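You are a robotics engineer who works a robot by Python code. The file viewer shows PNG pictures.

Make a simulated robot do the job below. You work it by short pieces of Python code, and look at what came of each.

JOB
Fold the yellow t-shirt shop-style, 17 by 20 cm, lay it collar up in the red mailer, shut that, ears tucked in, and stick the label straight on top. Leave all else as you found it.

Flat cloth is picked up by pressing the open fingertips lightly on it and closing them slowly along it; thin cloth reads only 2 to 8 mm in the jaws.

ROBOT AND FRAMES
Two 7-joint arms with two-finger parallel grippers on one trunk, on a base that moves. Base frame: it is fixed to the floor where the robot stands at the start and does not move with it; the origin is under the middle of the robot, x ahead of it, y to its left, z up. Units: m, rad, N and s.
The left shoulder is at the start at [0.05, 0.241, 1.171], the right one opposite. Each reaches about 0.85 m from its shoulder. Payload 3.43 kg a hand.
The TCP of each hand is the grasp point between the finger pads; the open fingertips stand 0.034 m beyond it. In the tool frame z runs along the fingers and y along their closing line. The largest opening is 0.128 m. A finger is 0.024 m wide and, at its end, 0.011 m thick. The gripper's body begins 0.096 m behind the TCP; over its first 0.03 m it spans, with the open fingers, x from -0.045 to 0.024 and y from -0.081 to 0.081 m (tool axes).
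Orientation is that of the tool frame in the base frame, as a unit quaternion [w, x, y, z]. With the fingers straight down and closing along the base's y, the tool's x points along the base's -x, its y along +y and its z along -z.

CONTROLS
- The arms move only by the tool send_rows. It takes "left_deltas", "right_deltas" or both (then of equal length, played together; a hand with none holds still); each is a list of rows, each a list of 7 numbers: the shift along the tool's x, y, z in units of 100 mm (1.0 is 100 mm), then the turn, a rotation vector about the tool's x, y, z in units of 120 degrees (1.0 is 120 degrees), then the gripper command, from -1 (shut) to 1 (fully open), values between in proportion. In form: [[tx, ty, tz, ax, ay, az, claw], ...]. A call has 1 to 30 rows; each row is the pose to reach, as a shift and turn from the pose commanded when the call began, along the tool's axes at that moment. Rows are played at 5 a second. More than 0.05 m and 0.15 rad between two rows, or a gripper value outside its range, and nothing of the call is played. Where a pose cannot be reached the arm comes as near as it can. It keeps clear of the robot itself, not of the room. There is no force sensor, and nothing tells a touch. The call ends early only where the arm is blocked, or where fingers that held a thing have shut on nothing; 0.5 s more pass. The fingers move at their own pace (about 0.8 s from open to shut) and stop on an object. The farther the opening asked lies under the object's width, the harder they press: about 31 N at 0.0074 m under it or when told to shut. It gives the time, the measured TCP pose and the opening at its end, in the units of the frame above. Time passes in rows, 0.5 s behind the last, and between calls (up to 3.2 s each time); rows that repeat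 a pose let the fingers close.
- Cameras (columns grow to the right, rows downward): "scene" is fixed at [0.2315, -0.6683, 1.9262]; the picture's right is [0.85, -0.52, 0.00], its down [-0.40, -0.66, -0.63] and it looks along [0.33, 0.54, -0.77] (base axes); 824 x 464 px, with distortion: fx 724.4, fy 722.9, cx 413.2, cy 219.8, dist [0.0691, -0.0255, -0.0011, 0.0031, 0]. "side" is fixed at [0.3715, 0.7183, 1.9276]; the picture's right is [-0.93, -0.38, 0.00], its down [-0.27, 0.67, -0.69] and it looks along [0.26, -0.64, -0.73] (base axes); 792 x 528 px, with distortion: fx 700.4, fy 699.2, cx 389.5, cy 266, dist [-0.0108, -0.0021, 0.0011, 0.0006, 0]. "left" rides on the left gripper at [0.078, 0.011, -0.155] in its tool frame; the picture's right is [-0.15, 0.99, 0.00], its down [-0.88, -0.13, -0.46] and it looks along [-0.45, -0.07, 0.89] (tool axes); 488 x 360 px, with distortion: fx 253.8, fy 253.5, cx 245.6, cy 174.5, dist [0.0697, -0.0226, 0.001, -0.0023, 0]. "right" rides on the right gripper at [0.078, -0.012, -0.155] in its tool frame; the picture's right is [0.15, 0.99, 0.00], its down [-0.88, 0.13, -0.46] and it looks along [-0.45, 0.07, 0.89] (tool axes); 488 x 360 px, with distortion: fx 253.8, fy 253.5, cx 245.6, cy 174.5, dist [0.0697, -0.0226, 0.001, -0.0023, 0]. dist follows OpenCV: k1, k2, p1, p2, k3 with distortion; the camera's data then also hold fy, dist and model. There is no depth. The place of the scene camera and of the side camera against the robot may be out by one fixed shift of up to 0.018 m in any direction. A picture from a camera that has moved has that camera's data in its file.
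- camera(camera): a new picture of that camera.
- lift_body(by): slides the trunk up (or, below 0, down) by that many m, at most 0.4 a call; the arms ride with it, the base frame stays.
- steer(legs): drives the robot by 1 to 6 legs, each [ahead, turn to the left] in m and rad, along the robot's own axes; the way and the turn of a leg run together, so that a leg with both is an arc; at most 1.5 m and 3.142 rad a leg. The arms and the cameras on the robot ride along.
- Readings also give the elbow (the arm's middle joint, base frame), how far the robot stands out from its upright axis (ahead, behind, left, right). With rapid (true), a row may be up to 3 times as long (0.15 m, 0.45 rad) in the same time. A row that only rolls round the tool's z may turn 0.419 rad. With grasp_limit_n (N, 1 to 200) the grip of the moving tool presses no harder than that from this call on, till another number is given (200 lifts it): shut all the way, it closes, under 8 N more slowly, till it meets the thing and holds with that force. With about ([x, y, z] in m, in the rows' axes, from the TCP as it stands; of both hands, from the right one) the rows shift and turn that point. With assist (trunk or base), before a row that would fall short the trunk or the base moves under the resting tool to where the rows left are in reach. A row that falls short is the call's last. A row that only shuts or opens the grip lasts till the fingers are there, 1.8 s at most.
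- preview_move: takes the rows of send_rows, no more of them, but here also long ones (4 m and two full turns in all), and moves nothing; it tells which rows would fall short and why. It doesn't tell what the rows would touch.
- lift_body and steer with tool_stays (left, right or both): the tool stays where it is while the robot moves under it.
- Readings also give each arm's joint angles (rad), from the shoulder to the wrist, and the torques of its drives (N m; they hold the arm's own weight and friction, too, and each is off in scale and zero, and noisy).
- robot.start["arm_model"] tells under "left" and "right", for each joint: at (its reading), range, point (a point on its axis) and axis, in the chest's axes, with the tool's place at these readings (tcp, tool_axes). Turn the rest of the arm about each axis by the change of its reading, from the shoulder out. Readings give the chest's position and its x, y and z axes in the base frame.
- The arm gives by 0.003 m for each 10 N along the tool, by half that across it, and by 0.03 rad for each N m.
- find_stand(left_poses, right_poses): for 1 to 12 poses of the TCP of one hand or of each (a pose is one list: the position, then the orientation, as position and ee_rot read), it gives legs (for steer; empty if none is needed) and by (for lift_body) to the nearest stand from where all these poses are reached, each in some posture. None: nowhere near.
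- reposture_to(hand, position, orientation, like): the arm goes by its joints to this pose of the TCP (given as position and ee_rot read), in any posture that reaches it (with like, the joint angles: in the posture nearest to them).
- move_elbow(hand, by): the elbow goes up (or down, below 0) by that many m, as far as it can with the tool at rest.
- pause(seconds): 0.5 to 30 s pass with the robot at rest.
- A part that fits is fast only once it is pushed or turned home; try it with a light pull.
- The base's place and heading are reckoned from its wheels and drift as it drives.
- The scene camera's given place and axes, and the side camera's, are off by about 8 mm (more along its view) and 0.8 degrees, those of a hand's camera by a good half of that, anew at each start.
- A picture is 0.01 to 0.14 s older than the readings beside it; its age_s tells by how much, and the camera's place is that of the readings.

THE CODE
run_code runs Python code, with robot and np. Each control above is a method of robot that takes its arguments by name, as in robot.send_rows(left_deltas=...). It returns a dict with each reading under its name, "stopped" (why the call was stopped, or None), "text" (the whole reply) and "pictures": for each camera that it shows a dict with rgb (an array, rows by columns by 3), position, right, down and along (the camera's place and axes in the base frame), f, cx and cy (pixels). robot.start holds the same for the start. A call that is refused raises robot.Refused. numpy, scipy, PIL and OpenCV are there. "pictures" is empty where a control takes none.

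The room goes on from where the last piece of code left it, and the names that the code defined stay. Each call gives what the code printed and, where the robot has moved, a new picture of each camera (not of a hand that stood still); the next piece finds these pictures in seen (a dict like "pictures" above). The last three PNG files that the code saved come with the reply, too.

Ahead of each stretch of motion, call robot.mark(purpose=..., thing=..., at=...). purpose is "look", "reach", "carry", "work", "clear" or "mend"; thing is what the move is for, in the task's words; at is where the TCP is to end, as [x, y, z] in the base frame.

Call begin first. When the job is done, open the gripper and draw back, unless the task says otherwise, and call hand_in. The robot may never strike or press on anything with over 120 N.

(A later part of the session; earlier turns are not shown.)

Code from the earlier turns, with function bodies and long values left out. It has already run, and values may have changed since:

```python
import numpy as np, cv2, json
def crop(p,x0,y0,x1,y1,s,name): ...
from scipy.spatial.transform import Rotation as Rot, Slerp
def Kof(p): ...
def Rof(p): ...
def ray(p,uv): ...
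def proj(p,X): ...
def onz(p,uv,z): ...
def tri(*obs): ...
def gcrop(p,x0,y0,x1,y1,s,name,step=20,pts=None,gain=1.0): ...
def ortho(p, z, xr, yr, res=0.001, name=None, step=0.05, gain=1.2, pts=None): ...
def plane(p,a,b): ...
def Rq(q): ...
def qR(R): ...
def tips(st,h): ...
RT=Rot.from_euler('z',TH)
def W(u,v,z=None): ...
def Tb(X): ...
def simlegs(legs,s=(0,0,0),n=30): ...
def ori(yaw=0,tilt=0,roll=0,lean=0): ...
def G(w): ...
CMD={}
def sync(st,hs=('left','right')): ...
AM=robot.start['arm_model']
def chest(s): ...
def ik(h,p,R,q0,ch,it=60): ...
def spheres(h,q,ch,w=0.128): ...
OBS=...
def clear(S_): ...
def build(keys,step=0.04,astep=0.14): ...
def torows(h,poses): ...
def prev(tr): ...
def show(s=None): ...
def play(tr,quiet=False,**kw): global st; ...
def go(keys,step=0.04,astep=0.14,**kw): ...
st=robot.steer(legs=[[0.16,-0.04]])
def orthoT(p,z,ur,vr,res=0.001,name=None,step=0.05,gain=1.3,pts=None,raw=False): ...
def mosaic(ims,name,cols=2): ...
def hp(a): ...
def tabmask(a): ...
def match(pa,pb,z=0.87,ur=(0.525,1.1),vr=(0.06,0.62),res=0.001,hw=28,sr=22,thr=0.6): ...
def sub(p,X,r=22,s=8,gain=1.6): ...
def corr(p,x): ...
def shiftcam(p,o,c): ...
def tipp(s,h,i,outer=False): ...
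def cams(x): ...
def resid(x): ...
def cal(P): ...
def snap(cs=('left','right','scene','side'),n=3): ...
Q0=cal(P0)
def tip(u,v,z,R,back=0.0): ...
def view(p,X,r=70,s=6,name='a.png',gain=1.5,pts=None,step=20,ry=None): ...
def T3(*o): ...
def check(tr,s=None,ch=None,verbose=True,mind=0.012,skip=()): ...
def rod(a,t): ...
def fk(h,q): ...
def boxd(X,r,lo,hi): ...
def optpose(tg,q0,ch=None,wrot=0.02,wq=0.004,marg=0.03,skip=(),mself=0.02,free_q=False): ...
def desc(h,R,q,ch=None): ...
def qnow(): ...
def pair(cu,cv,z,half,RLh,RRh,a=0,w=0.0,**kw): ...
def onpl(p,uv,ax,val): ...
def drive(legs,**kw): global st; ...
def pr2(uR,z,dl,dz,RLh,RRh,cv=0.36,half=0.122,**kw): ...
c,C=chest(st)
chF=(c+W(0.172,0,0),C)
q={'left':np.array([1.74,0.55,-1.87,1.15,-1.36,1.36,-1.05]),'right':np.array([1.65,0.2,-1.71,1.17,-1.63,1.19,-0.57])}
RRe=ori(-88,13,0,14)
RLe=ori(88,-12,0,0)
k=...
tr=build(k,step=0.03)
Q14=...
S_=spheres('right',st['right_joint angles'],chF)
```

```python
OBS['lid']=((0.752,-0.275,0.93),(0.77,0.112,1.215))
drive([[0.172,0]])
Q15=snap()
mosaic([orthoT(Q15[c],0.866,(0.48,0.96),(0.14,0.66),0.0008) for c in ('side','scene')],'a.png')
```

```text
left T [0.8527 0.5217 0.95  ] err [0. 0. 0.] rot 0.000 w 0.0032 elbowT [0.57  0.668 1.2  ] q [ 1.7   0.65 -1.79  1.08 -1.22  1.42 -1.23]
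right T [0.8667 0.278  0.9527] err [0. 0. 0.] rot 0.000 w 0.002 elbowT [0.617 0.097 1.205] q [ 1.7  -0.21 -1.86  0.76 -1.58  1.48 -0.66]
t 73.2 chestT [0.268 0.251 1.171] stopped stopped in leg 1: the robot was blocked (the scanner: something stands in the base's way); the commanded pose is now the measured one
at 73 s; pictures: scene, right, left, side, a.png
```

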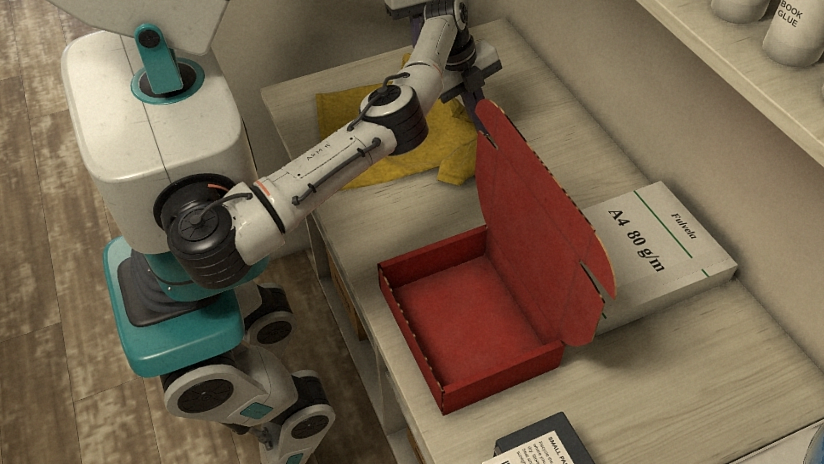

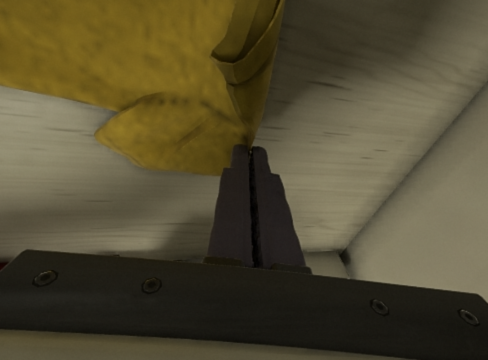

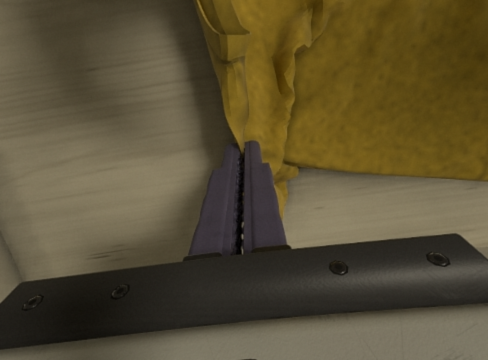

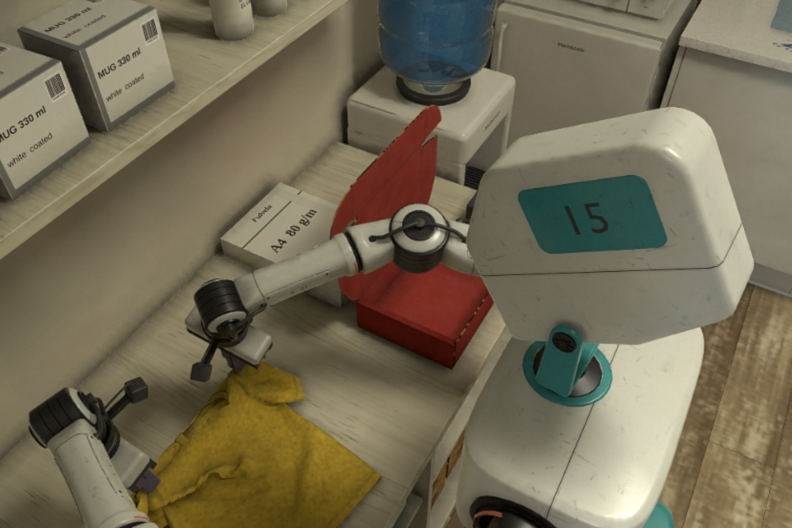

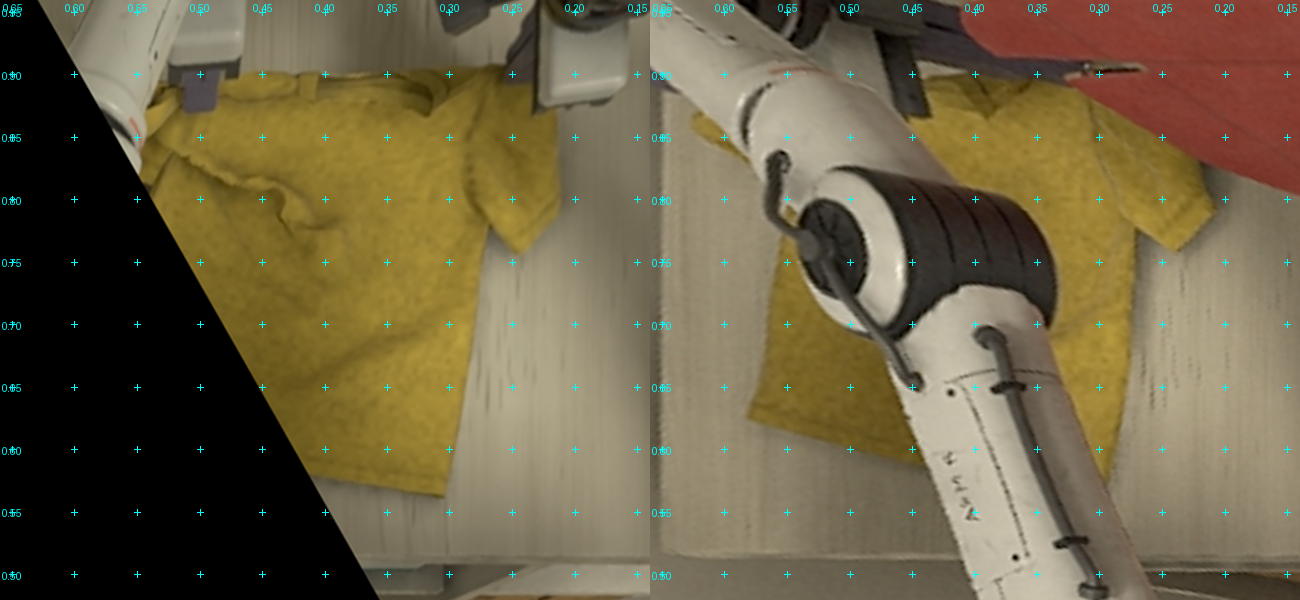

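```python
RLv=ori(80,-5,0,0)
k=[{'left':(tip(0.868,0.512,0.876,RLe),RLe,0),'right':(tip(0.888,0.268,0.885,RRe),RRe,0),'n':3},
   {'left':(tip(0.875,0.512,0.877,RLe),RLe,0.04),'n':4},
   {'left':(tip(0.885,0.515,0.92,RLe),RLe,0.05)},
   {'left':(tip(0.875,0.525,0.97,RLv),RLv,0.06)}]
tr=build(k,step=0.025)
if check(tr):
    robot.mark(purpose='work',thing='yellow t-shirt: set the shoulders down',at=tip(0.868,0.512,0.876,RLe).tolist())
    play(tr); Q16=snap()
    gcrop(Q16['left'],120,0,440,240,4,'a.png',gain=1.6)
    gcrop(Q16['side'],90,400,290,528,6,'b.png',gain=1.5)
```

```text
left n 12 ikerr 0.0000 {'shelf': (0.035, 11)} q [ 1.79  0.5  -1.81  0.87 -1.25  1.58 -1.41] elbowT [0.589 0.628 1.227]
right n 12 ikerr 0.0000 {'lid': (0.047, 0)} q [ 1.62 -0.25 -1.89  0.65 -1.61  1.43 -0.71] elbowT [0.615 0.109 1.18 ]
arm-arm (0.03, 2) OK
left T [0.8751 0.5281 1.0038] err [-0.0005  0.0002 -0.0001] rot 0.002 w 0.0602 elbowT [0.589 0.629 1.225] q [ 1.78  0.5  -1.79  0.87 -1.27  1.59 -1.41]
right T [0.8794 0.2749 0.9172] err [-0.0001 -0.0002  0.0001] rot 0.004 w 0.002 elbowT [0.615 0.109 1.18 ] q [ 1.62 -0.25 -1.89  0.64 -1.61  1.43 -0.71]
t 76.0 chestT [0.268 0.251 1.171] stopped None
at 76 s; pictures: scene, right, left, side, a.png, b.png
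```

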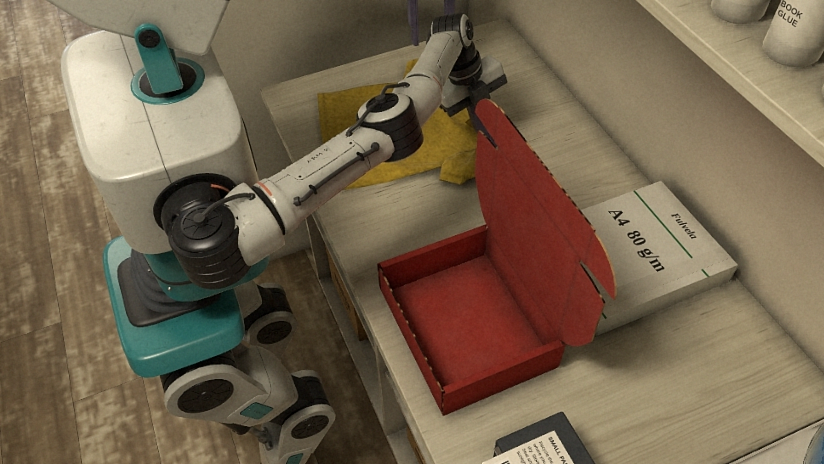

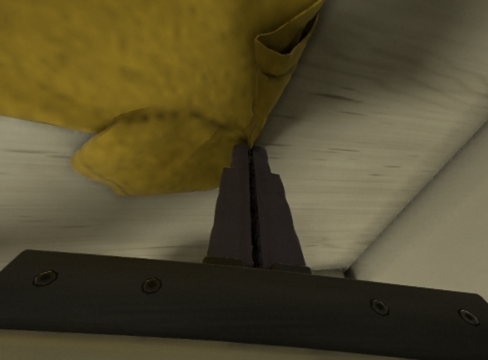

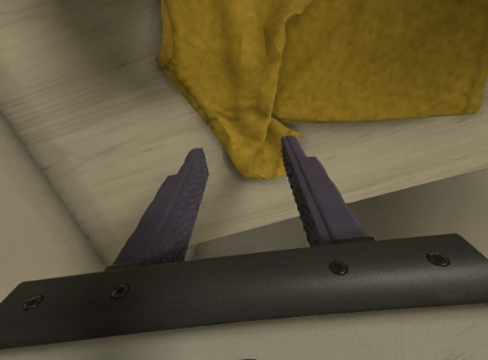

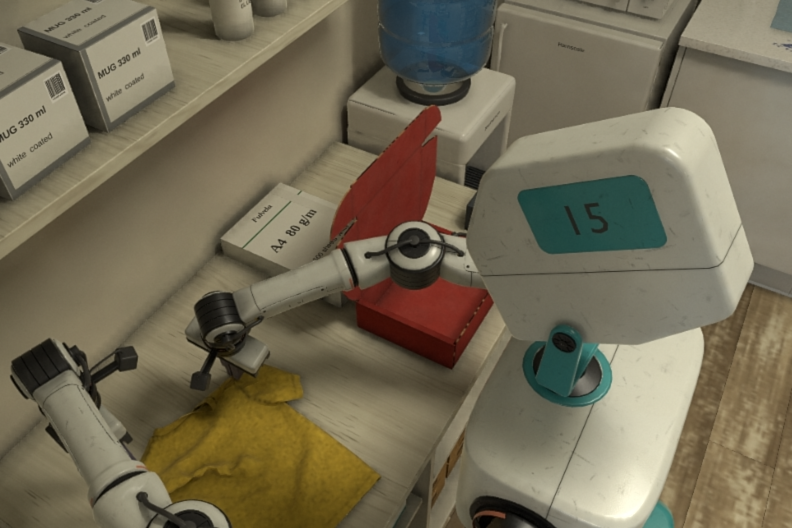

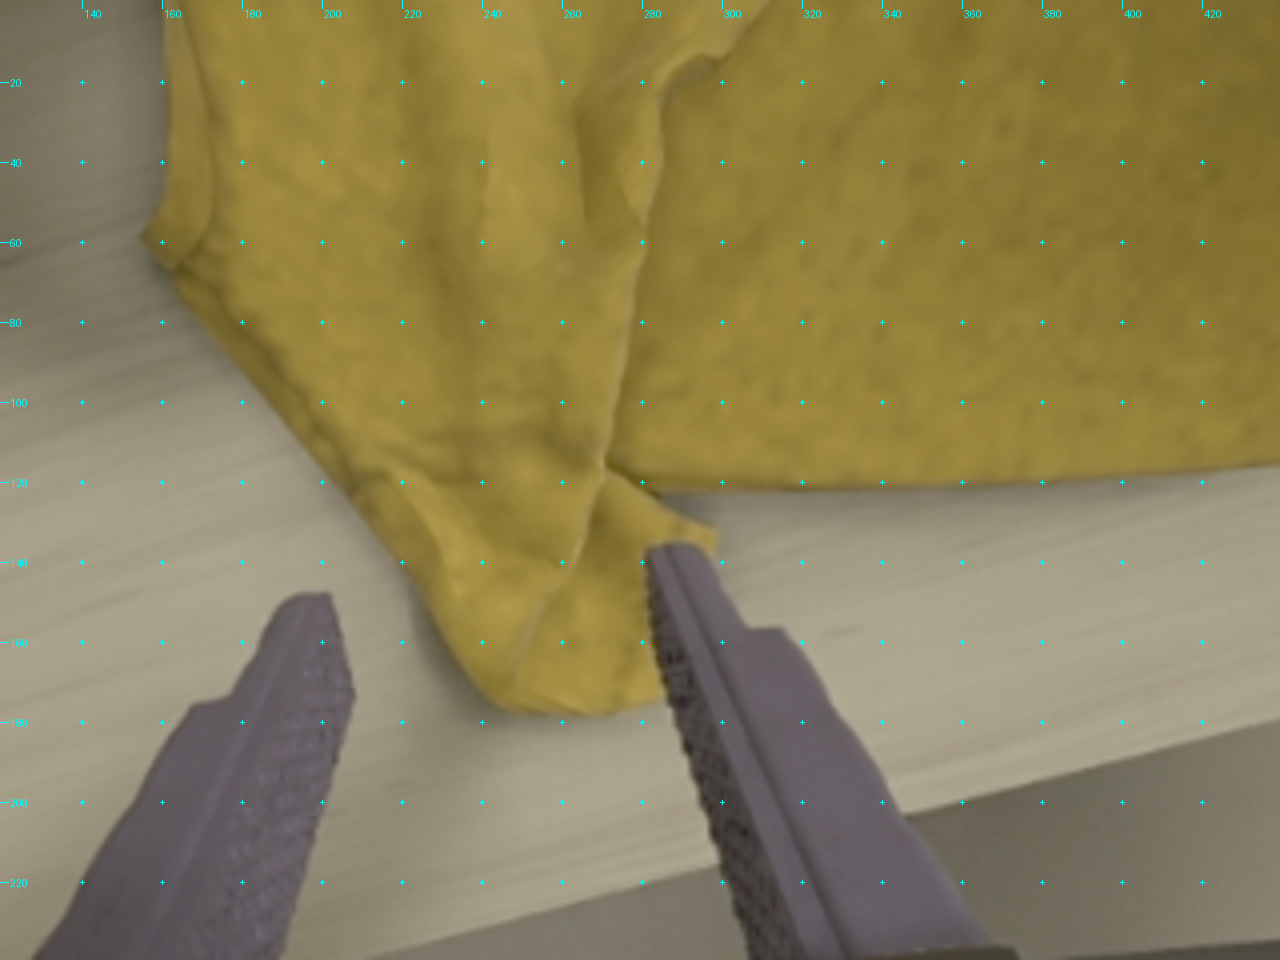

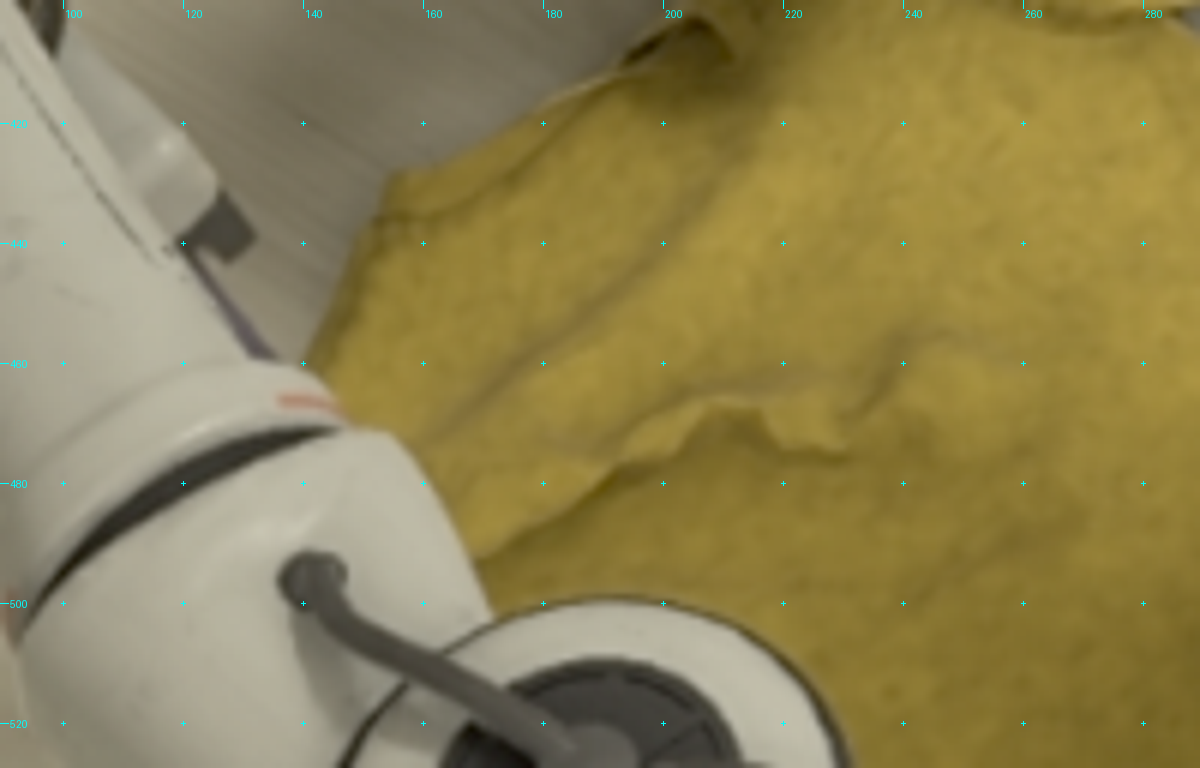

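```python
def blend(ps,z,ur,vr,res,name=None,pts=None,step=0.05):
    ims=[orthoT(p,z,ur,vr,res,None,step,1.4,pts) for p in ps]; 
    if name: mosaic(ims,name,min(len(ims),2))
    return ims
blend([Q16[c] for c in ('left','right','side','scene')],0.866,(0.53,0.97),(0.16,0.66),0.0008,'a.png')
```

```text
at 76 s; pictures: a.png
```

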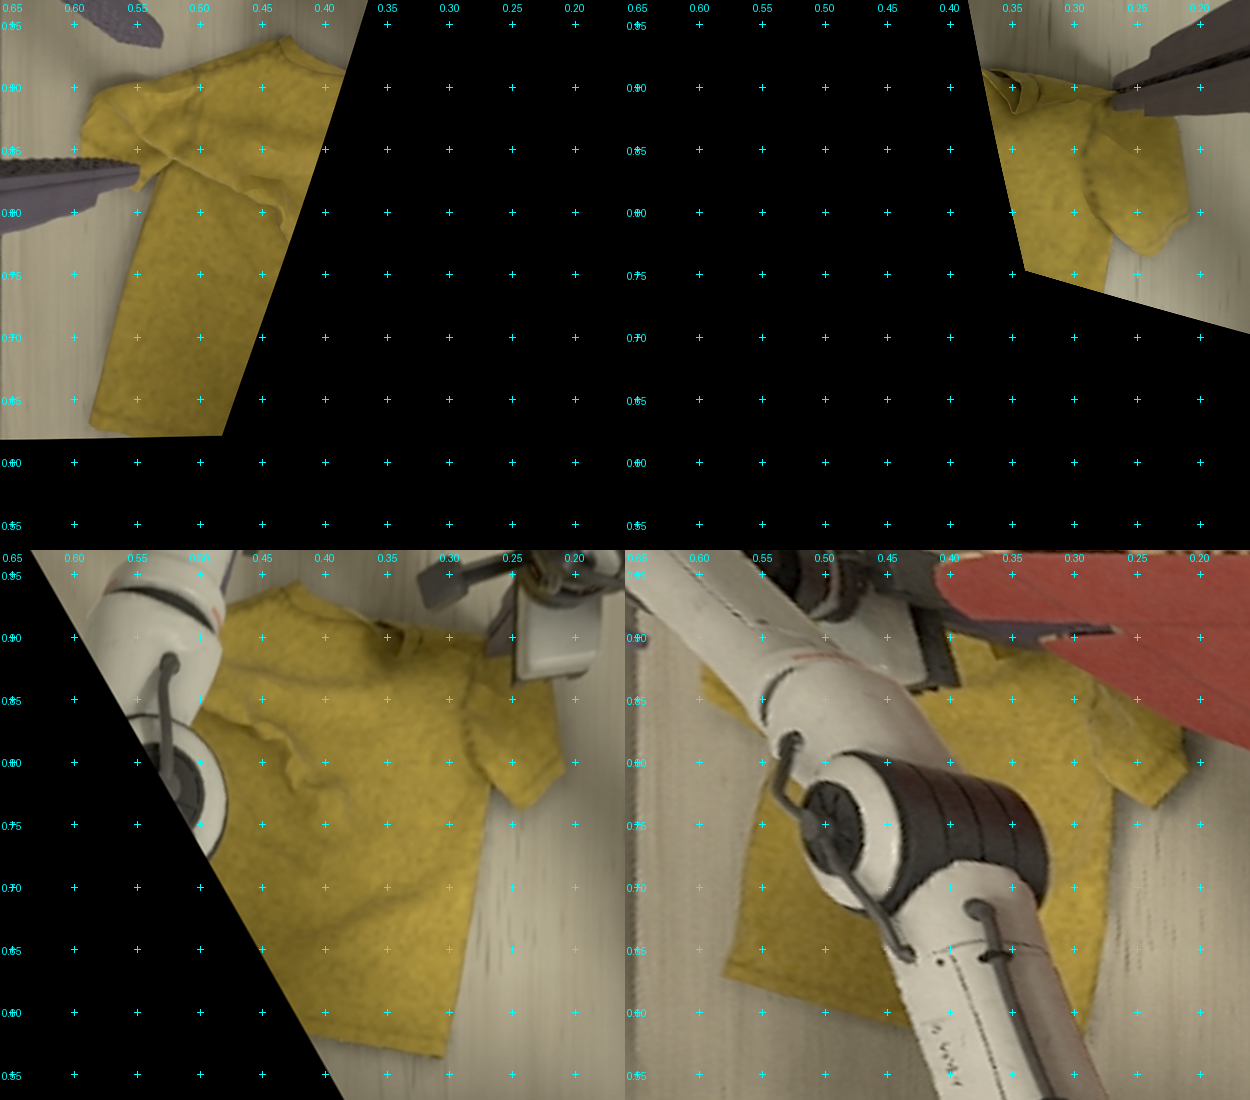

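```python
RLp=ori(25,3,0,0); RRc=ori(-145,-9,0,0)
k=[{'right':(tip(0.893,0.268,0.876,RRe),RRe,0),'left':(tip(0.88,0.515,0.96,RLv),ori(72,-3,0,0),0.05)},
   {'right':(tip(0.903,0.268,0.878,RRe),RRe,0.035),'left':(tip(0.895,0.49,0.93,RLp),ori(45,0,0,0),0.03),'n':4},
   {'right':(tip(0.90,0.275,0.93,RRe),RRe,0.04),'left':(tip(0.902,0.475,0.895,RLp),RLp,0.02),'n':3},
   {'right':(tip(0.76,0.33,0.95,RRe),ori(-110,0,0,8),0.05),'left':(tip(0.902,0.475,0.866,RLp),RLp,0.02)},
   {'right':(tip(0.637,0.555,0.925,RRc),RRc,0.05),'left':(tip(0.902,0.475,0.8625,RLp),RLp,0.02)}]
tr=build(k,step=0.035)
if check(tr):
    robot.mark(purpose='reach',thing='left hem corner of the yellow t-shirt',at=tip(0.637,0.567,0.862,RRc).tolist())
    play(tr); Q17=snap(); print(st['left_joint torques'])
    blend([Q17[c] for c in ('left','right','side','scene')],0.866,(0.53,0.97),(0.16,0.66),0.0008,'a.png')
```

```text
left n 22 ikerr 0.0002 {'shelf': (0.039, 0)} q [ 1.6   0.34 -1.82  0.82 -1.43  1.38 -2.25] elbowT [0.613 0.581 1.175]
right n 22 ikerr 0.1263 {} q [ 1.77 -0.38 -1.75  1.1  -1.44  1.29  1.15] elbowT [0.595 0.147 1.222]
arm-arm (-0.042, 18) NOT OK
at 76 s; pictures: none, as the robot has not moved
```

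```python
def simelbow(h,q,dz,ch=None):
    ch=ch or chest(st); c,C=ch; x,M,P,A=fk(h,q); p=C@x+c; R=Rot.from_matrix(C@M); z0=P[3][2]; q=np.array(q,float)
    for _ in range(200):
        x,M,P,A=fk(h,q); J=np.r_[np.cross(A,x-P).T,A.T]; n=np.linalg.svd(J)[2][-1]
        dzs=(fk(h,q+1e-3*n)[2][3][2]-P[3][2])/1e-3
        rem=z0+dz-P[3][2]
        if abs(rem)<0.002 or abs(dzs)<0.01: break
        q,_=ik(h,p,R,q+0.02*np.sign(rem*dzs)*n,ch)
    return q
RRp=ori(-70,-5,0,27); RLc=ori(42,0,0,0)
print(Tb(RRp.apply([0,0,1])))
k=[{'right':(tip(0.893,0.268,0.876,RRe),RRe,0),'left':(tip(0.85,0.53,0.965,RLv),ori(76,-4,0,0),0.05)},
   {'right':(tip(0.903,0.268,0.878,RRe),RRe,0.035),'left':(tip(0.76,0.55,0.95,RLv),ori(62,0,0,0),0.05),'n':4},
   {'right':(tip(0.90,0.28,0.925,RRe),ori(-85,8,0,18),0.035),'left':(tip(0.70,0.56,0.94,RLc),ori(52,0,0,0),0.05),'n':2},
   {'right':(tip(0.893,0.425,0.905,RRp),RRp,0.0),'left':(tip(0.64,0.565,0.92,RLc),RLc,0.05)},
   {'right':(tip(0.895,0.435,0.866,RRp),RRp,0.0),'n':2}]
kpull=[{'left':(tip(0.64,0.565,0.862,RLc),RLc,0.0)},{'left':(tip(0.575,0.53,0.875,RLc),ori(55,0,0,0),0.0)}]
for dz in (0,0.05,0.08):
    s2=dict(st); s2['left_joint angles']=simelbow('left',st['left_joint angles'],dz); print(dz,s2['left_joint angles'].round(2))
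    check(build(k+kpull,step=0.035),s2)
```

```text
[ 0.4001  0.2282 -0.8876]
0 [ 1.78  0.5  -1.79  0.87 -1.27  1.59 -1.41]
left n 18 ikerr 0.0001 {'wall': (-0.004, 17), 'shelf': (0.047, 0)} q [ 1.8   1.27 -1.93  2.38 -1.62  1.43 -1.09] elbowT [0.421 0.784 1.189]
right n 18 ikerr 0.0002 {'lid': (0.034, 6)} q [ 1.52 -0.36 -1.8   0.6  -1.66  0.98 -0.84] elbowT [0.602 0.14  1.151]
arm-arm (0.054, 13) NOT OK
0.05 [ 1.98  0.41 -2.32  0.87 -0.82  1.41 -1.51]
left n 18 ikerr 0.0001 {'wall': (0.014, 17), 'shelf': (0.047, 0)} q [ 2.34  1.11 -2.55  2.38 -1.53  1.16 -1.09] elbowT [0.431 0.766 1.263]
right n 18 ikerr 0.0002 {'lid': (0.034, 6)} q [ 1.52 -0.36 -1.8   0.6  -1.66  0.98 -0.84] elbowT [0.602 0.14  1.151]
arm-arm (0.054, 13) OK
0.08 [ 2.05  0.34 -2.56  0.87 -0.6   1.35 -1.59]
left n 18 ikerr 0.0001 {'wall': (0.014, 17), 'shelf': (0.047, 0)} q [ 2.34  1.11 -2.55  2.38 -1.53  1.16 -1.09] elbowT [0.431 0.766 1.263]
right n 18 ikerr 0.0002 {'lid': (0.034, 6)} q [ 1.52 -0.36 -1.8   0.6  -1.66  0.98 -0.84] elbowT [0.602 0.14  1.151]
arm-arm (0.054, 13) OK
at 76 s; pictures: none, as the robot has not moved
```

```python
def orz(ch_head,zdir,flip=False):
    """closing line heading (deg, direction of tool +y), finger direction in the T frame"""
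    z=np.array(zdir,float); z/=np.linalg.norm(z); y=np.array([np.cos(np.radians(ch_head)),np.sin(np.radians(ch_head)),0]); y-=z*(y@z); y/=np.linalg.norm(y)
    return RT*Rot.from_matrix(np.c_[np.cross(y,z),y,z])
for dz in (0,0.04):
  for RLc in (ori(42,0,0,0),ori(42,4,0,0)):
    s2=dict(st); s2['left_joint angles']=simelbow('left',st['left_joint angles'],dz); print(dz)
    k[3]['left']=(tip(0.64,0.565,0.92,RLc),RLc,0.05)
    kp=[{'left':(tip(0.64,0.565,0.862,RLc),RLc,0.0)}]
    check(build(k+kp,step=0.035),s2)
    Rpl=orz(145,(-0.2,0.25,-1))
    check(build(k+kp+[{'left':(tip(0.575,0.53,0.875,Rpl),Rpl,0.0)}],step=0.035),s2)
```

```text
0
left n 15 ikerr 0.0001 {'wall': (0.0, 10), 'shelf': (0.047, 0)} q [ 1.77  1.22 -1.94  2.11 -1.6   1.38 -1.53] elbowT [0.436 0.779 1.189]
right n 15 ikerr 0.0002 {'lid': (0.034, 6)} q [ 1.52 -0.36 -1.8   0.6  -1.66  0.98 -0.84] elbowT [0.602 0.14  1.151]
arm-arm (0.054, 13) NOT OK
left n 18 ikerr 0.0001 {'wall': (0.0, 10), 'shelf': (0.047, 0)} q [ 1.78  0.93 -1.96  2.19 -1.49  1.62 -0.95] elbowT [0.51  0.733 1.206]
right n 18 ikerr 0.0002 {'lid': (0.034, 6)} q [ 1.52 -0.36 -1.8   0.6  -1.66  0.98 -0.84] elbowT [0.602 0.14  1.151]
arm-arm (0.054, 13) NOT OK
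0
left n 15 ikerr 0.0001 {'wall': (0.0, 10), 'shelf': (0.047, 0)} q [ 1.78  1.21 -1.95  2.18 -1.69  1.39 -1.45] elbowT [0.436 0.778 1.19 ]
right n 15 ikerr 0.0002 {'lid': (0.034, 6)} q [ 1.52 -0.36 -1.8   0.6  -1.66  0.98 -0.84] elbowT [0.602 0.14  1.151]
arm-arm (0.058, 13) NOT OK
left n 18 ikerr 0.0001 {'wall': (0.0, 10), 'shelf': (0.047, 0)} q [ 1.78  0.93 -1.95  2.19 -1.49  1.62 -0.95] elbowT [0.51  0.733 1.205]
right n 18 ikerr 0.0002 {'lid': (0.034, 6)} q [ 1.52 -0.36 -1.8   0.6  -1.66  0.98 -0.84] elbowT [0.602 0.14  1.151]
arm-arm (0.058, 13) NOT OK
0.04
left n 15 ikerr 0.0001 {'wall': (0.014, 10), 'shelf': (0.047, 0)} q [ 2.22  1.08 -2.48  2.11 -1.48  1.15 -1.54] elbowT [0.447 0.762 1.253]
right n 15 ikerr 0.0002 {'lid': (0.034, 6)} q [ 1.52 -0.36 -1.8   0.6  -1.66  0.98 -0.84] elbowT [0.602 0.14  1.151]
arm-arm (0.054, 13) OK
left n 18 ikerr 0.0001 {'wall': (0.014, 10), 'shelf': (0.047, 0)} q [ 2.17  0.74 -2.42  2.19 -1.33  1.3  -1.  ] elbowT [0.517 0.696 1.292]
right n 18 ikerr 0.0002 {'lid': (0.034, 6)} q [ 1.52 -0.36 -1.8   0.6  -1.66  0.98 -0.84] elbowT [0.602 0.14  1.151]
arm-arm (0.054, 13) OK
0.04
left n 15 ikerr 0.0001 {'wall': (0.016, 12), 'shelf': (0.047, 0)} q [ 2.24  1.07 -2.5   2.18 -1.57  1.14 -1.44] elbowT [0.448 0.76  1.257]
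right n 15 ikerr 0.0002 {'lid': (0.034, 6)} q [ 1.52 -0.36 -1.8   0.6  -1.66  0.98 -0.84] elbowT [0.602 0.14  1.151]
arm-arm (0.058, 13) OK
left n 18 ikerr 0.0001 {'wall': (0.016, 12), 'shelf': (0.047, 0)} q [ 2.17  0.75 -2.42  2.19 -1.33  1.3  -1.  ] elbowT [0.517 0.696 1.291]
right n 18 ikerr 0.0002 {'lid': (0.034, 6)} q [ 1.52 -0.36 -1.8   0.6  -1.66  0.98 -0.84] elbowT [0.602 0.14  1.151]
arm-arm (0.058, 13) OK
at 76 s; pictures: none, as the robot has not moved
```

```python
robot.mark(purpose='reach',thing='left hem corner of the yellow t-shirt',at=tip(0.638,0.562,0.862,ori(42)).tolist())
st=robot.move_elbow(hand='left',by=0.04); show()
RLc=ori(42,3,0,0)
k=[{'right':(tip(0.893,0.268,0.876,RRe),RRe,0),'left':(tip(0.85,0.525,0.965,RLv),ori(76,-4,0,0),0.05)},
   {'right':(tip(0.903,0.268,0.878,RRe),RRe,0.035),'left':(tip(0.77,0.535,0.95,RLv),ori(62,0,0,0),0.05),'n':4},
   {'right':(tip(0.90,0.28,0.925,RRe),ori(-85,8,0,18),0.035),'left':(tip(0.70,0.545,0.94,RLc),ori(52,2,0,0),0.05),'n':2},
   {'right':(tip(0.898,0.42,0.905,RRp),RRp,0.0),'left':(tip(0.645,0.556,0.92,RLc),RLc,0.05)},
   {'right':(tip(0.902,0.435,0.866,RRp),RRp,0.0),'n':3}]
tr=build(k,step=0.035)
if check(tr):
    play(tr); Q17=snap(); print(st['right_joint torques'])
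    blend([Q17[c] for c in ('left','right','side','scene')],0.866,(0.53,0.97),(0.16,0.66),0.0008,'a.png')
```

```text
left T [0.8755 0.5274 1.0041] err [-0.0001 -0.0005  0.0002] rot 0.001 w 0.0602 elbowT [0.586 0.611 1.267] q [ 1.96  0.43 -2.24  0.87 -0.89  1.43 -1.49]
right T [0.8792 0.275  0.9171] err [-0.0003 -0.0001 -0.    ] rot 0.004 w 0.002 elbowT [0.615 0.109 1.18 ] q [ 1.62 -0.25 -1.89  0.64 -1.61  1.43 -0.71]
t 77.2 chestT [0.268 0.251 1.17 ] stopped None
left n 15 ikerr 0.0001 {'wall': (0.026, 11), 'shelf': (0.047, 0)} q [ 2.4   1.03 -2.48  2.15 -1.38  1.24 -1.51] elbowT [0.439 0.754 1.285]
right n 15 ikerr 0.0003 {'lid': (0.034, 7)} q [ 1.44 -0.38 -1.59  0.52 -1.87  1.05 -0.91] elbowT [0.597 0.148 1.134]
arm-arm (0.057, 13) OK
left T [0.6432 0.5547 0.9542] err [-0.0005 -0.0001  0.0002] rot 0.005 w 0.0502 elbowT [0.438 0.77  1.242] q [ 2.16  1.14 -2.19  2.15 -1.46  1.39 -1.48]
right T [0.8857 0.4177 0.9194] err [-0.0027 -0.0096  0.0232] rot 0.005 w 0.0 elbowT [0.607 0.128 1.156] q [ 1.53 -0.31 -1.69  0.66 -1.76  1.06 -0.84]
t 80.7 chestT [0.268 0.251 1.171] stopped None
[20.44, 0.8, 5.07, -0.22, -0.23, -0.24, -0.07]
at 81 s; pictures: scene, right, left, side, a.png
```

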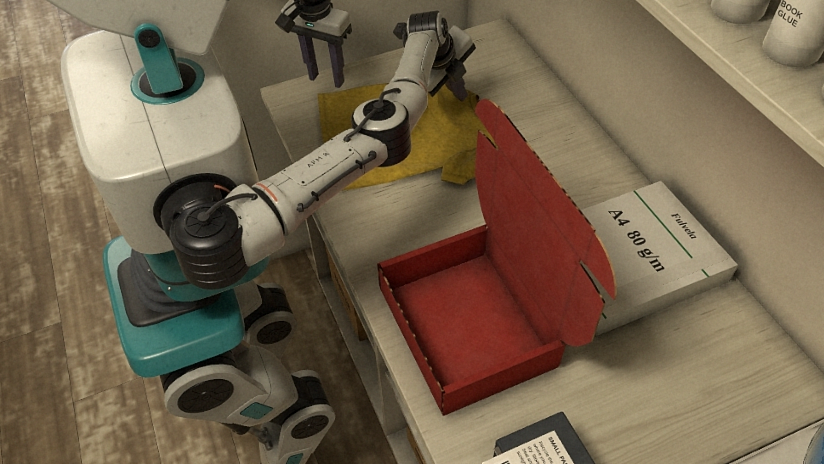

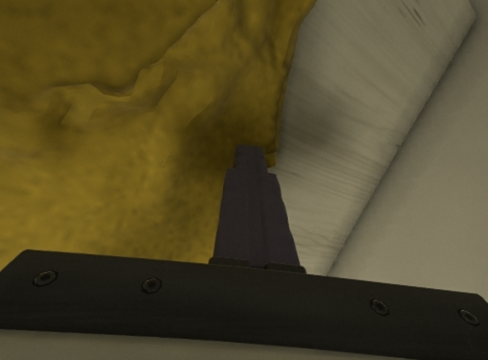

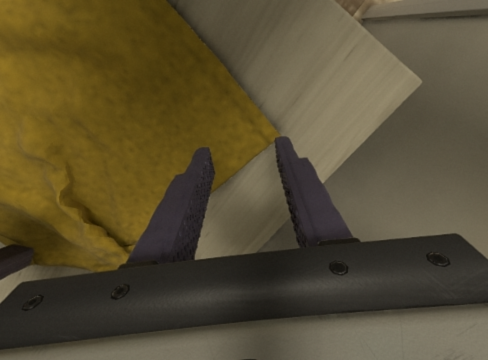

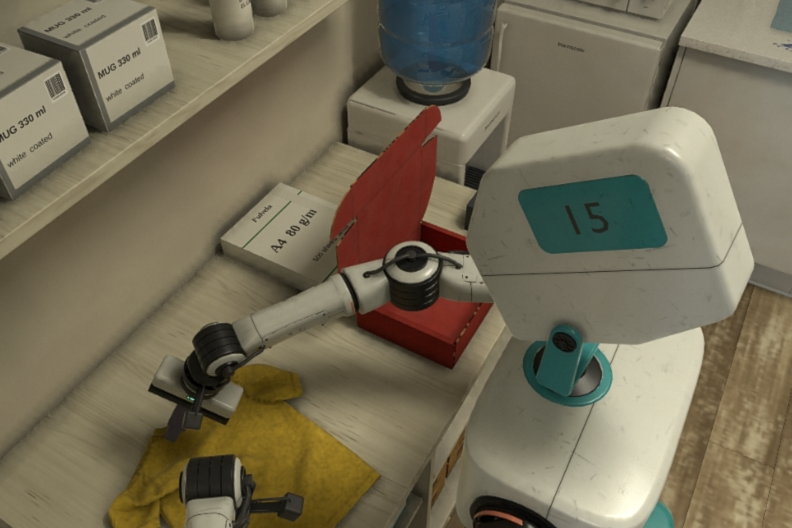

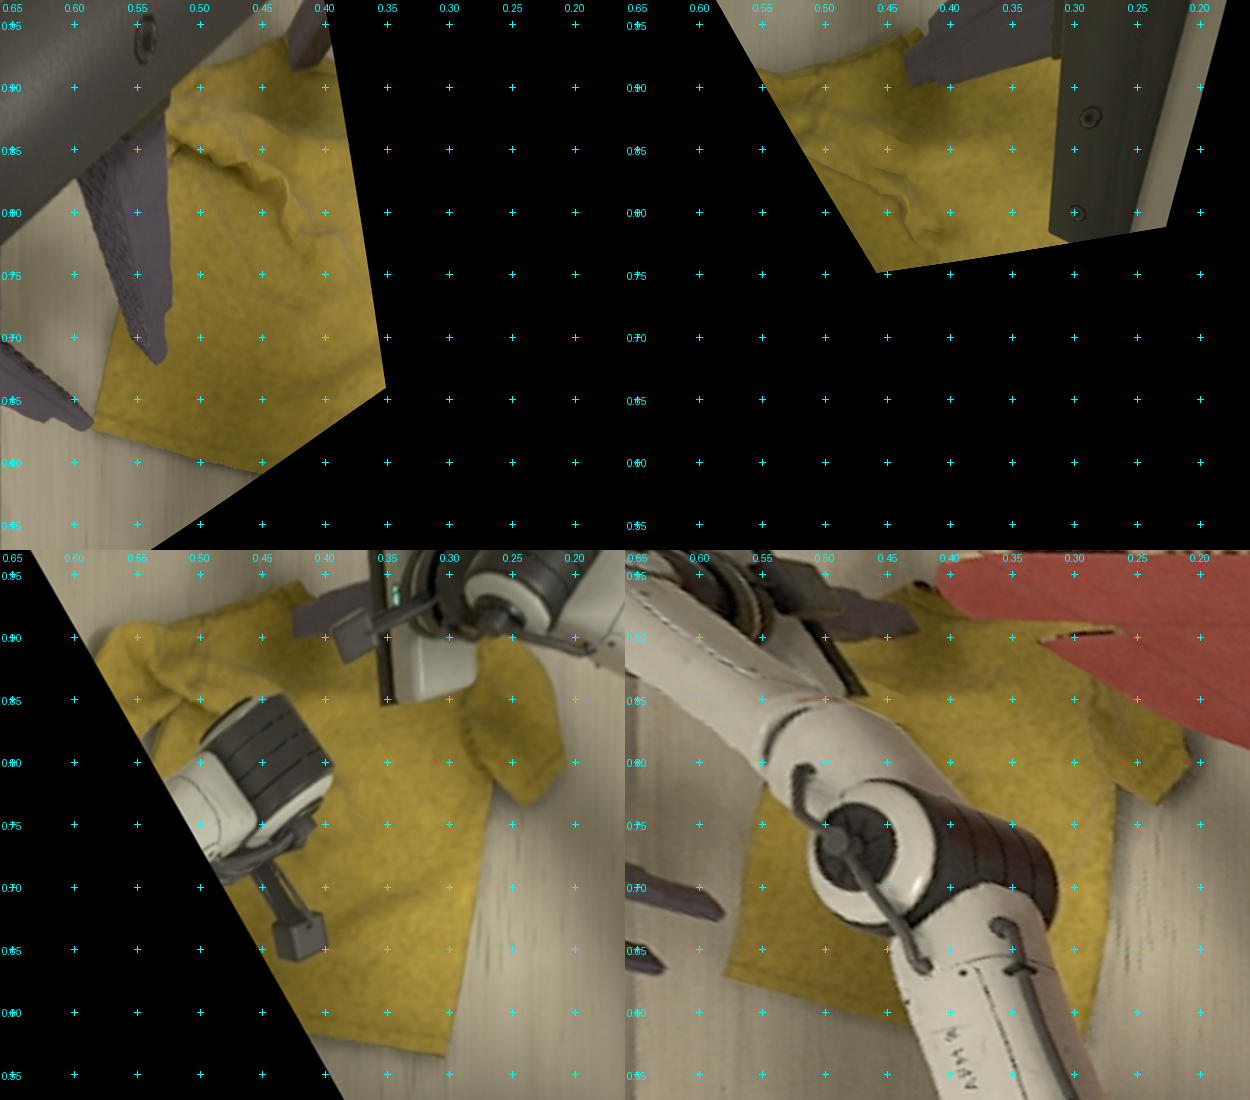

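```python
print([l for l in st['text'].split('\n') if not l.startswith(('left_','right_','chest','robot x','stands','trunk'))])
print([k for k in st.keys()])
print('corner',Tb(onz(Q17['left'],(277,137),0.864)))
sync(st,('right',))
RRp2=ori(-70,-8,0,33)
for R_,t in ((RRp,(0.902,0.425)),(RRp2,(0.902,0.435))):
    prev(build([{'right':(tip(*t,0.866,R_),R_,0.0),'n':3}]))
```

```text
['time: 80.7', "right hand out of reach, approached as far as the arm can: row 14 (row 14: the arm would meet the robot's body; short by 0.011 m and 0.0 rad)", "left joints allow a turn about the tool's z of: [1.396, -4.538]", "right joints allow a turn about the tool's z of: [3.316, -1.571]"]
['stopped', 'text', 'time', 'left_position', 'left_ee_rot', 'left_grip_width', 'left_joint angles', 'left_joint torques', 'left_elbow', 'right_position', 'right_ee_rot', 'right_grip_width', 'right_joint angles', 'right_joint torques', 'right_elbow', 'right hand out of reach, approached as far as the arm can', "left joints allow a turn about the tool's z of", "right joints allow a turn about the tool's z of", 'trunk travel left (down, up)', 'robot x, y, heading', 'stands out', 'chest position', 'chest axes', 'pictures']
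corner [0.6314 0.5871 0.864 ]
preview: right hand would fall short: row 1, 2, 3 (row 1: the arm would meet the robot's body; short by 0.006 m and 0.0 rad; the last pose is in reach with the trunk moved by -0.05 m; with assist the robot looks for a place from which the rows are in reach)
preview: every row is in reach
at 81 s; pictures: scene, side
```

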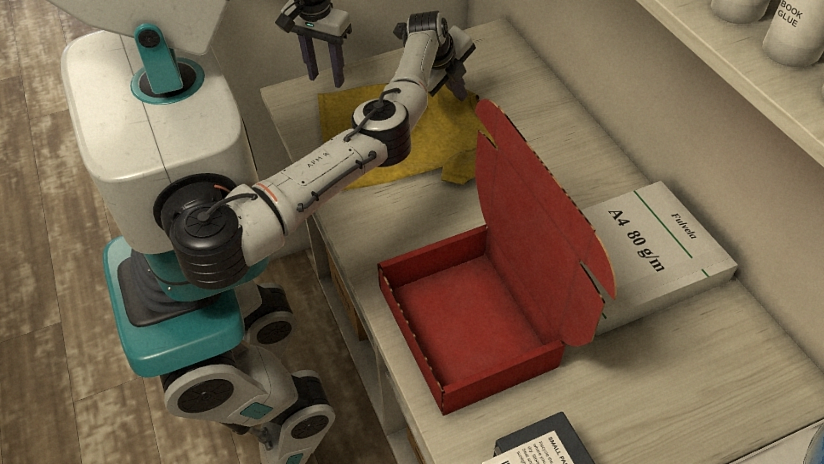

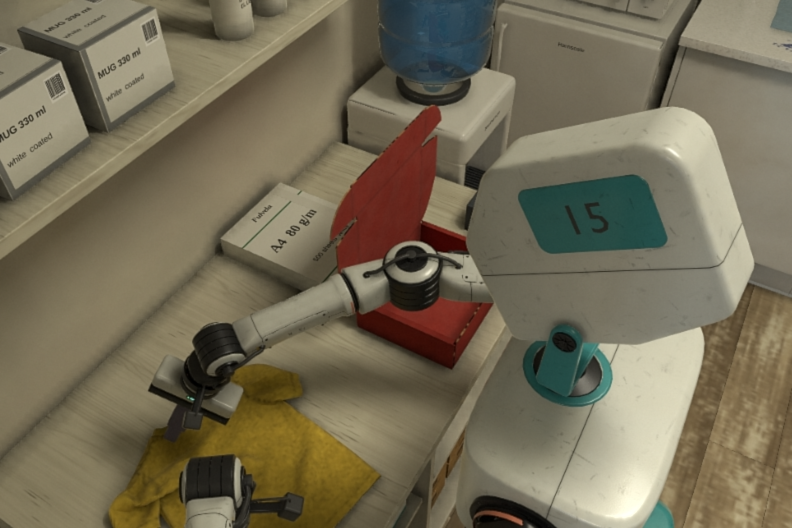

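```python
for h in AM: AM[h]['range'][1][0]=-0.31
def pv(tr,**kw):
    n=len(next(iter(tr.values()))); idx=np.unique(np.linspace(0,n-1,min(n,30)).round().astype(int))
    t=robot.preview_move(**{h+'_deltas':torows(h,[v[i] for i in idx]) for h,v in tr.items()})['text']
    if 'every row is in reach' not in t: print('PREVIEW:',t[:600]); return False
    return True
def play(tr,quiet=False,**kw):
    global st
    n=len(next(iter(tr.values()))); m=int(np.ceil(n/30)); b=np.linspace(0,n,m+1).round().astype(int)
    for a,e in zip(b[:-1],b[1:]):
        r=robot.send_rows(**{h+'_deltas':torows(h,v[a:e]) for h,v in tr.items()},**kw); st=r
        for h,v in tr.items(): CMD[h]=v[e-1]
        sh=[l for l in r['text'].split('\n') if 'out of reach' in l or 'short' in l]
        if r['stopped'] or sh:
            print('STOPPED',r['stopped'],sh); show(); sync(r,tr.keys()); return False
    if not quiet: show()
    return True
def run(keys,step=0.035,astep=0.14,skip=(),mind=0.012,force=False,**kw):
    tr=build(keys,step,astep)
    ok=check(tr,skip=skip,mind=mind)
    if (ok or force) and pv(tr): return play(tr,**kw)
    print('NOT PLAYED'); return False
RLc=ori(45,0,0,0); c=(0.640,0.560)
k=[{'right':(tip(0.902,0.433,0.875,RRp2),RRp2,0.0),'left':(tip(*c,0.88,RLc),RLc,0.05),'n':2},
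   {'right':(tip(0.902,0.435,0.866,RRp2),RRp2,0.0),'left':(tip(*c,0.861,RLc),RLc,0.05),'n':3},
   {'left':(tip(*c,0.8606,RLc),RLc,0.05),'n':1},
   {'left':(tip(c[0],c[1]-0.002,0.861,RLc),RLc,0.0),'n':8}]
run(k,mind=0.003); Q18=snap(('left','right'),2)
view(Q18['left'],W(*c,0.86),90,4,'a.png',gain=1.7)
```

```text
left n 14 ikerr 0.0001 {'wall': (0.009, 1)} q [ 2.03  1.14 -2.26  2.12 -1.54  1.25 -1.46] elbowT [0.447 0.769 1.224]
right n 14 ikerr 0.0000 {} q [ 1.48 -0.24 -1.75  0.82 -1.88  0.9  -0.66] elbowT [0.615 0.105 1.141]
arm-arm (0.054, 13) OK
left T [0.6394 0.5576 0.8966] err [-0.0006 -0.0004  0.0016] rot 0.003 w 0.0056 elbowT [0.445 0.772 1.213] q [ 1.97  1.16 -2.17  2.12 -1.55  1.29 -1.46]
right T [0.8865 0.4253 0.8978] err [0.0005 0.0004 0.0036] rot 0.005 w 0.0 elbowT [0.616 0.105 1.142] q [ 1.49 -0.24 -1.74  0.82 -1.88  0.9  -0.66]
t 89.7 chestT [0.267 0.251 1.17 ] stopped None
at 90 s; pictures: scene, right, left, side, a.png
```

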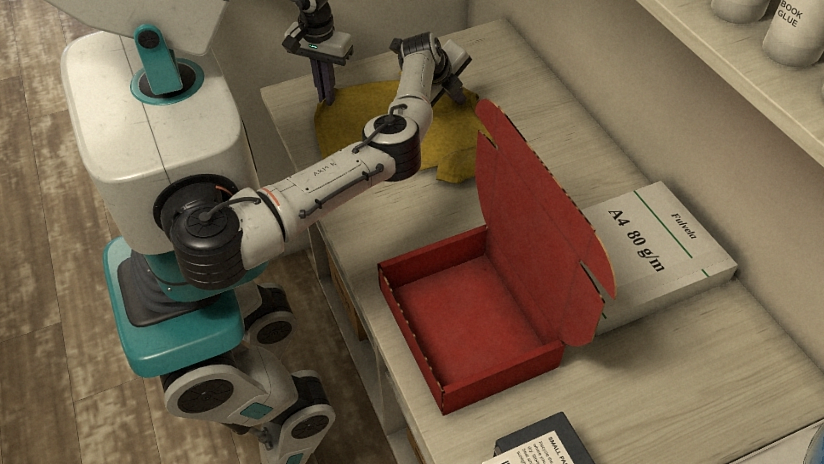

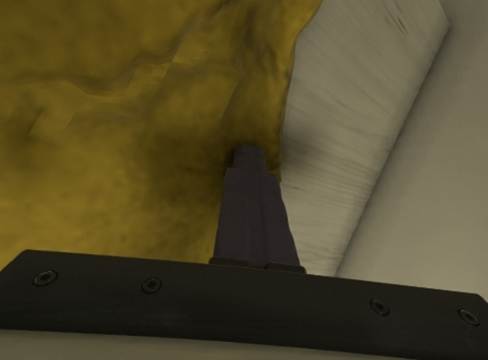

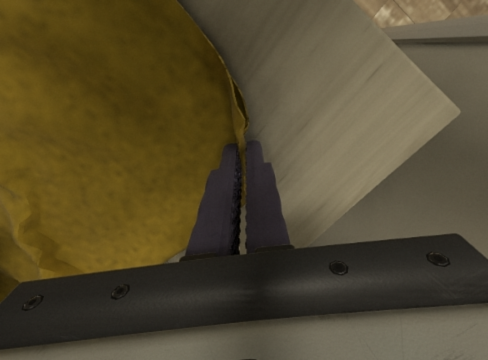

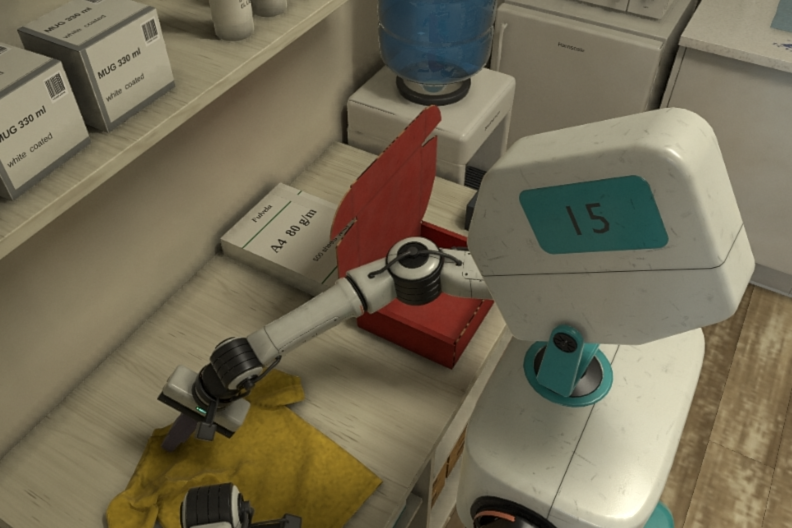

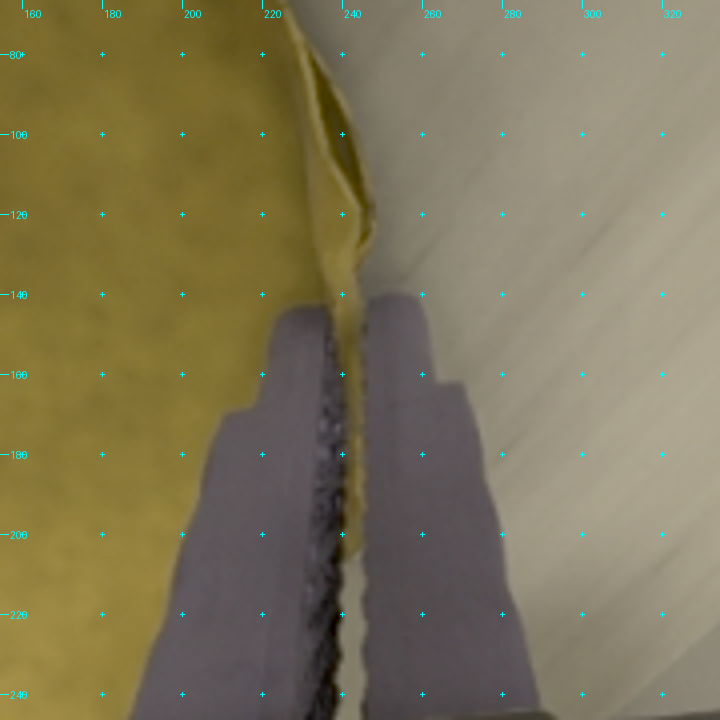

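```python
Rpl=orz(145,(-0.15,0.2,-1))
robot.mark(purpose='work',thing='yellow t-shirt: pull the pleat out',at=tip(0.595,0.515,0.872,Rpl).tolist())
run([{'left':(tip(0.635,0.552,0.872,RLc),orz(136,(-0.03,0.05,-1)),0),'n':2},{'left':(tip(0.595,0.515,0.873,Rpl),Rpl,0),'n':5}],mind=0.003)
Q19=snap()
blend([Q19[c] for c in ('left','right','side','scene')],0.866,(0.51,0.97),(0.16,0.66),0.0008,'a.png')
```

```text
left n 7 ikerr 0.0000 {'wall': (0.013, 0)} q [ 1.96  0.86 -2.15  2.16 -1.44  1.44 -0.98] elbowT [0.516 0.718 1.242]
arm-arm (0.045, 3) OK
left T [0.6001 0.5074 0.9056] err [ 0.0002 -0.001  -0.0004] rot 0.003 w 0.0056 elbowT [0.518 0.718 1.242] q [ 1.95  0.85 -2.15  2.16 -1.44  1.44 -0.98]
right T [0.8864 0.4255 0.8977] err [0.0005 0.0006 0.0035] rot 0.005 w 0.0 elbowT [0.614 0.106 1.142] q [ 1.48 -0.24 -1.74  0.82 -1.88  0.9  -0.66]
t 92.3 chestT [0.267 0.251 1.171] stopped None
at 95 s; pictures: scene, left, side, a.png
```

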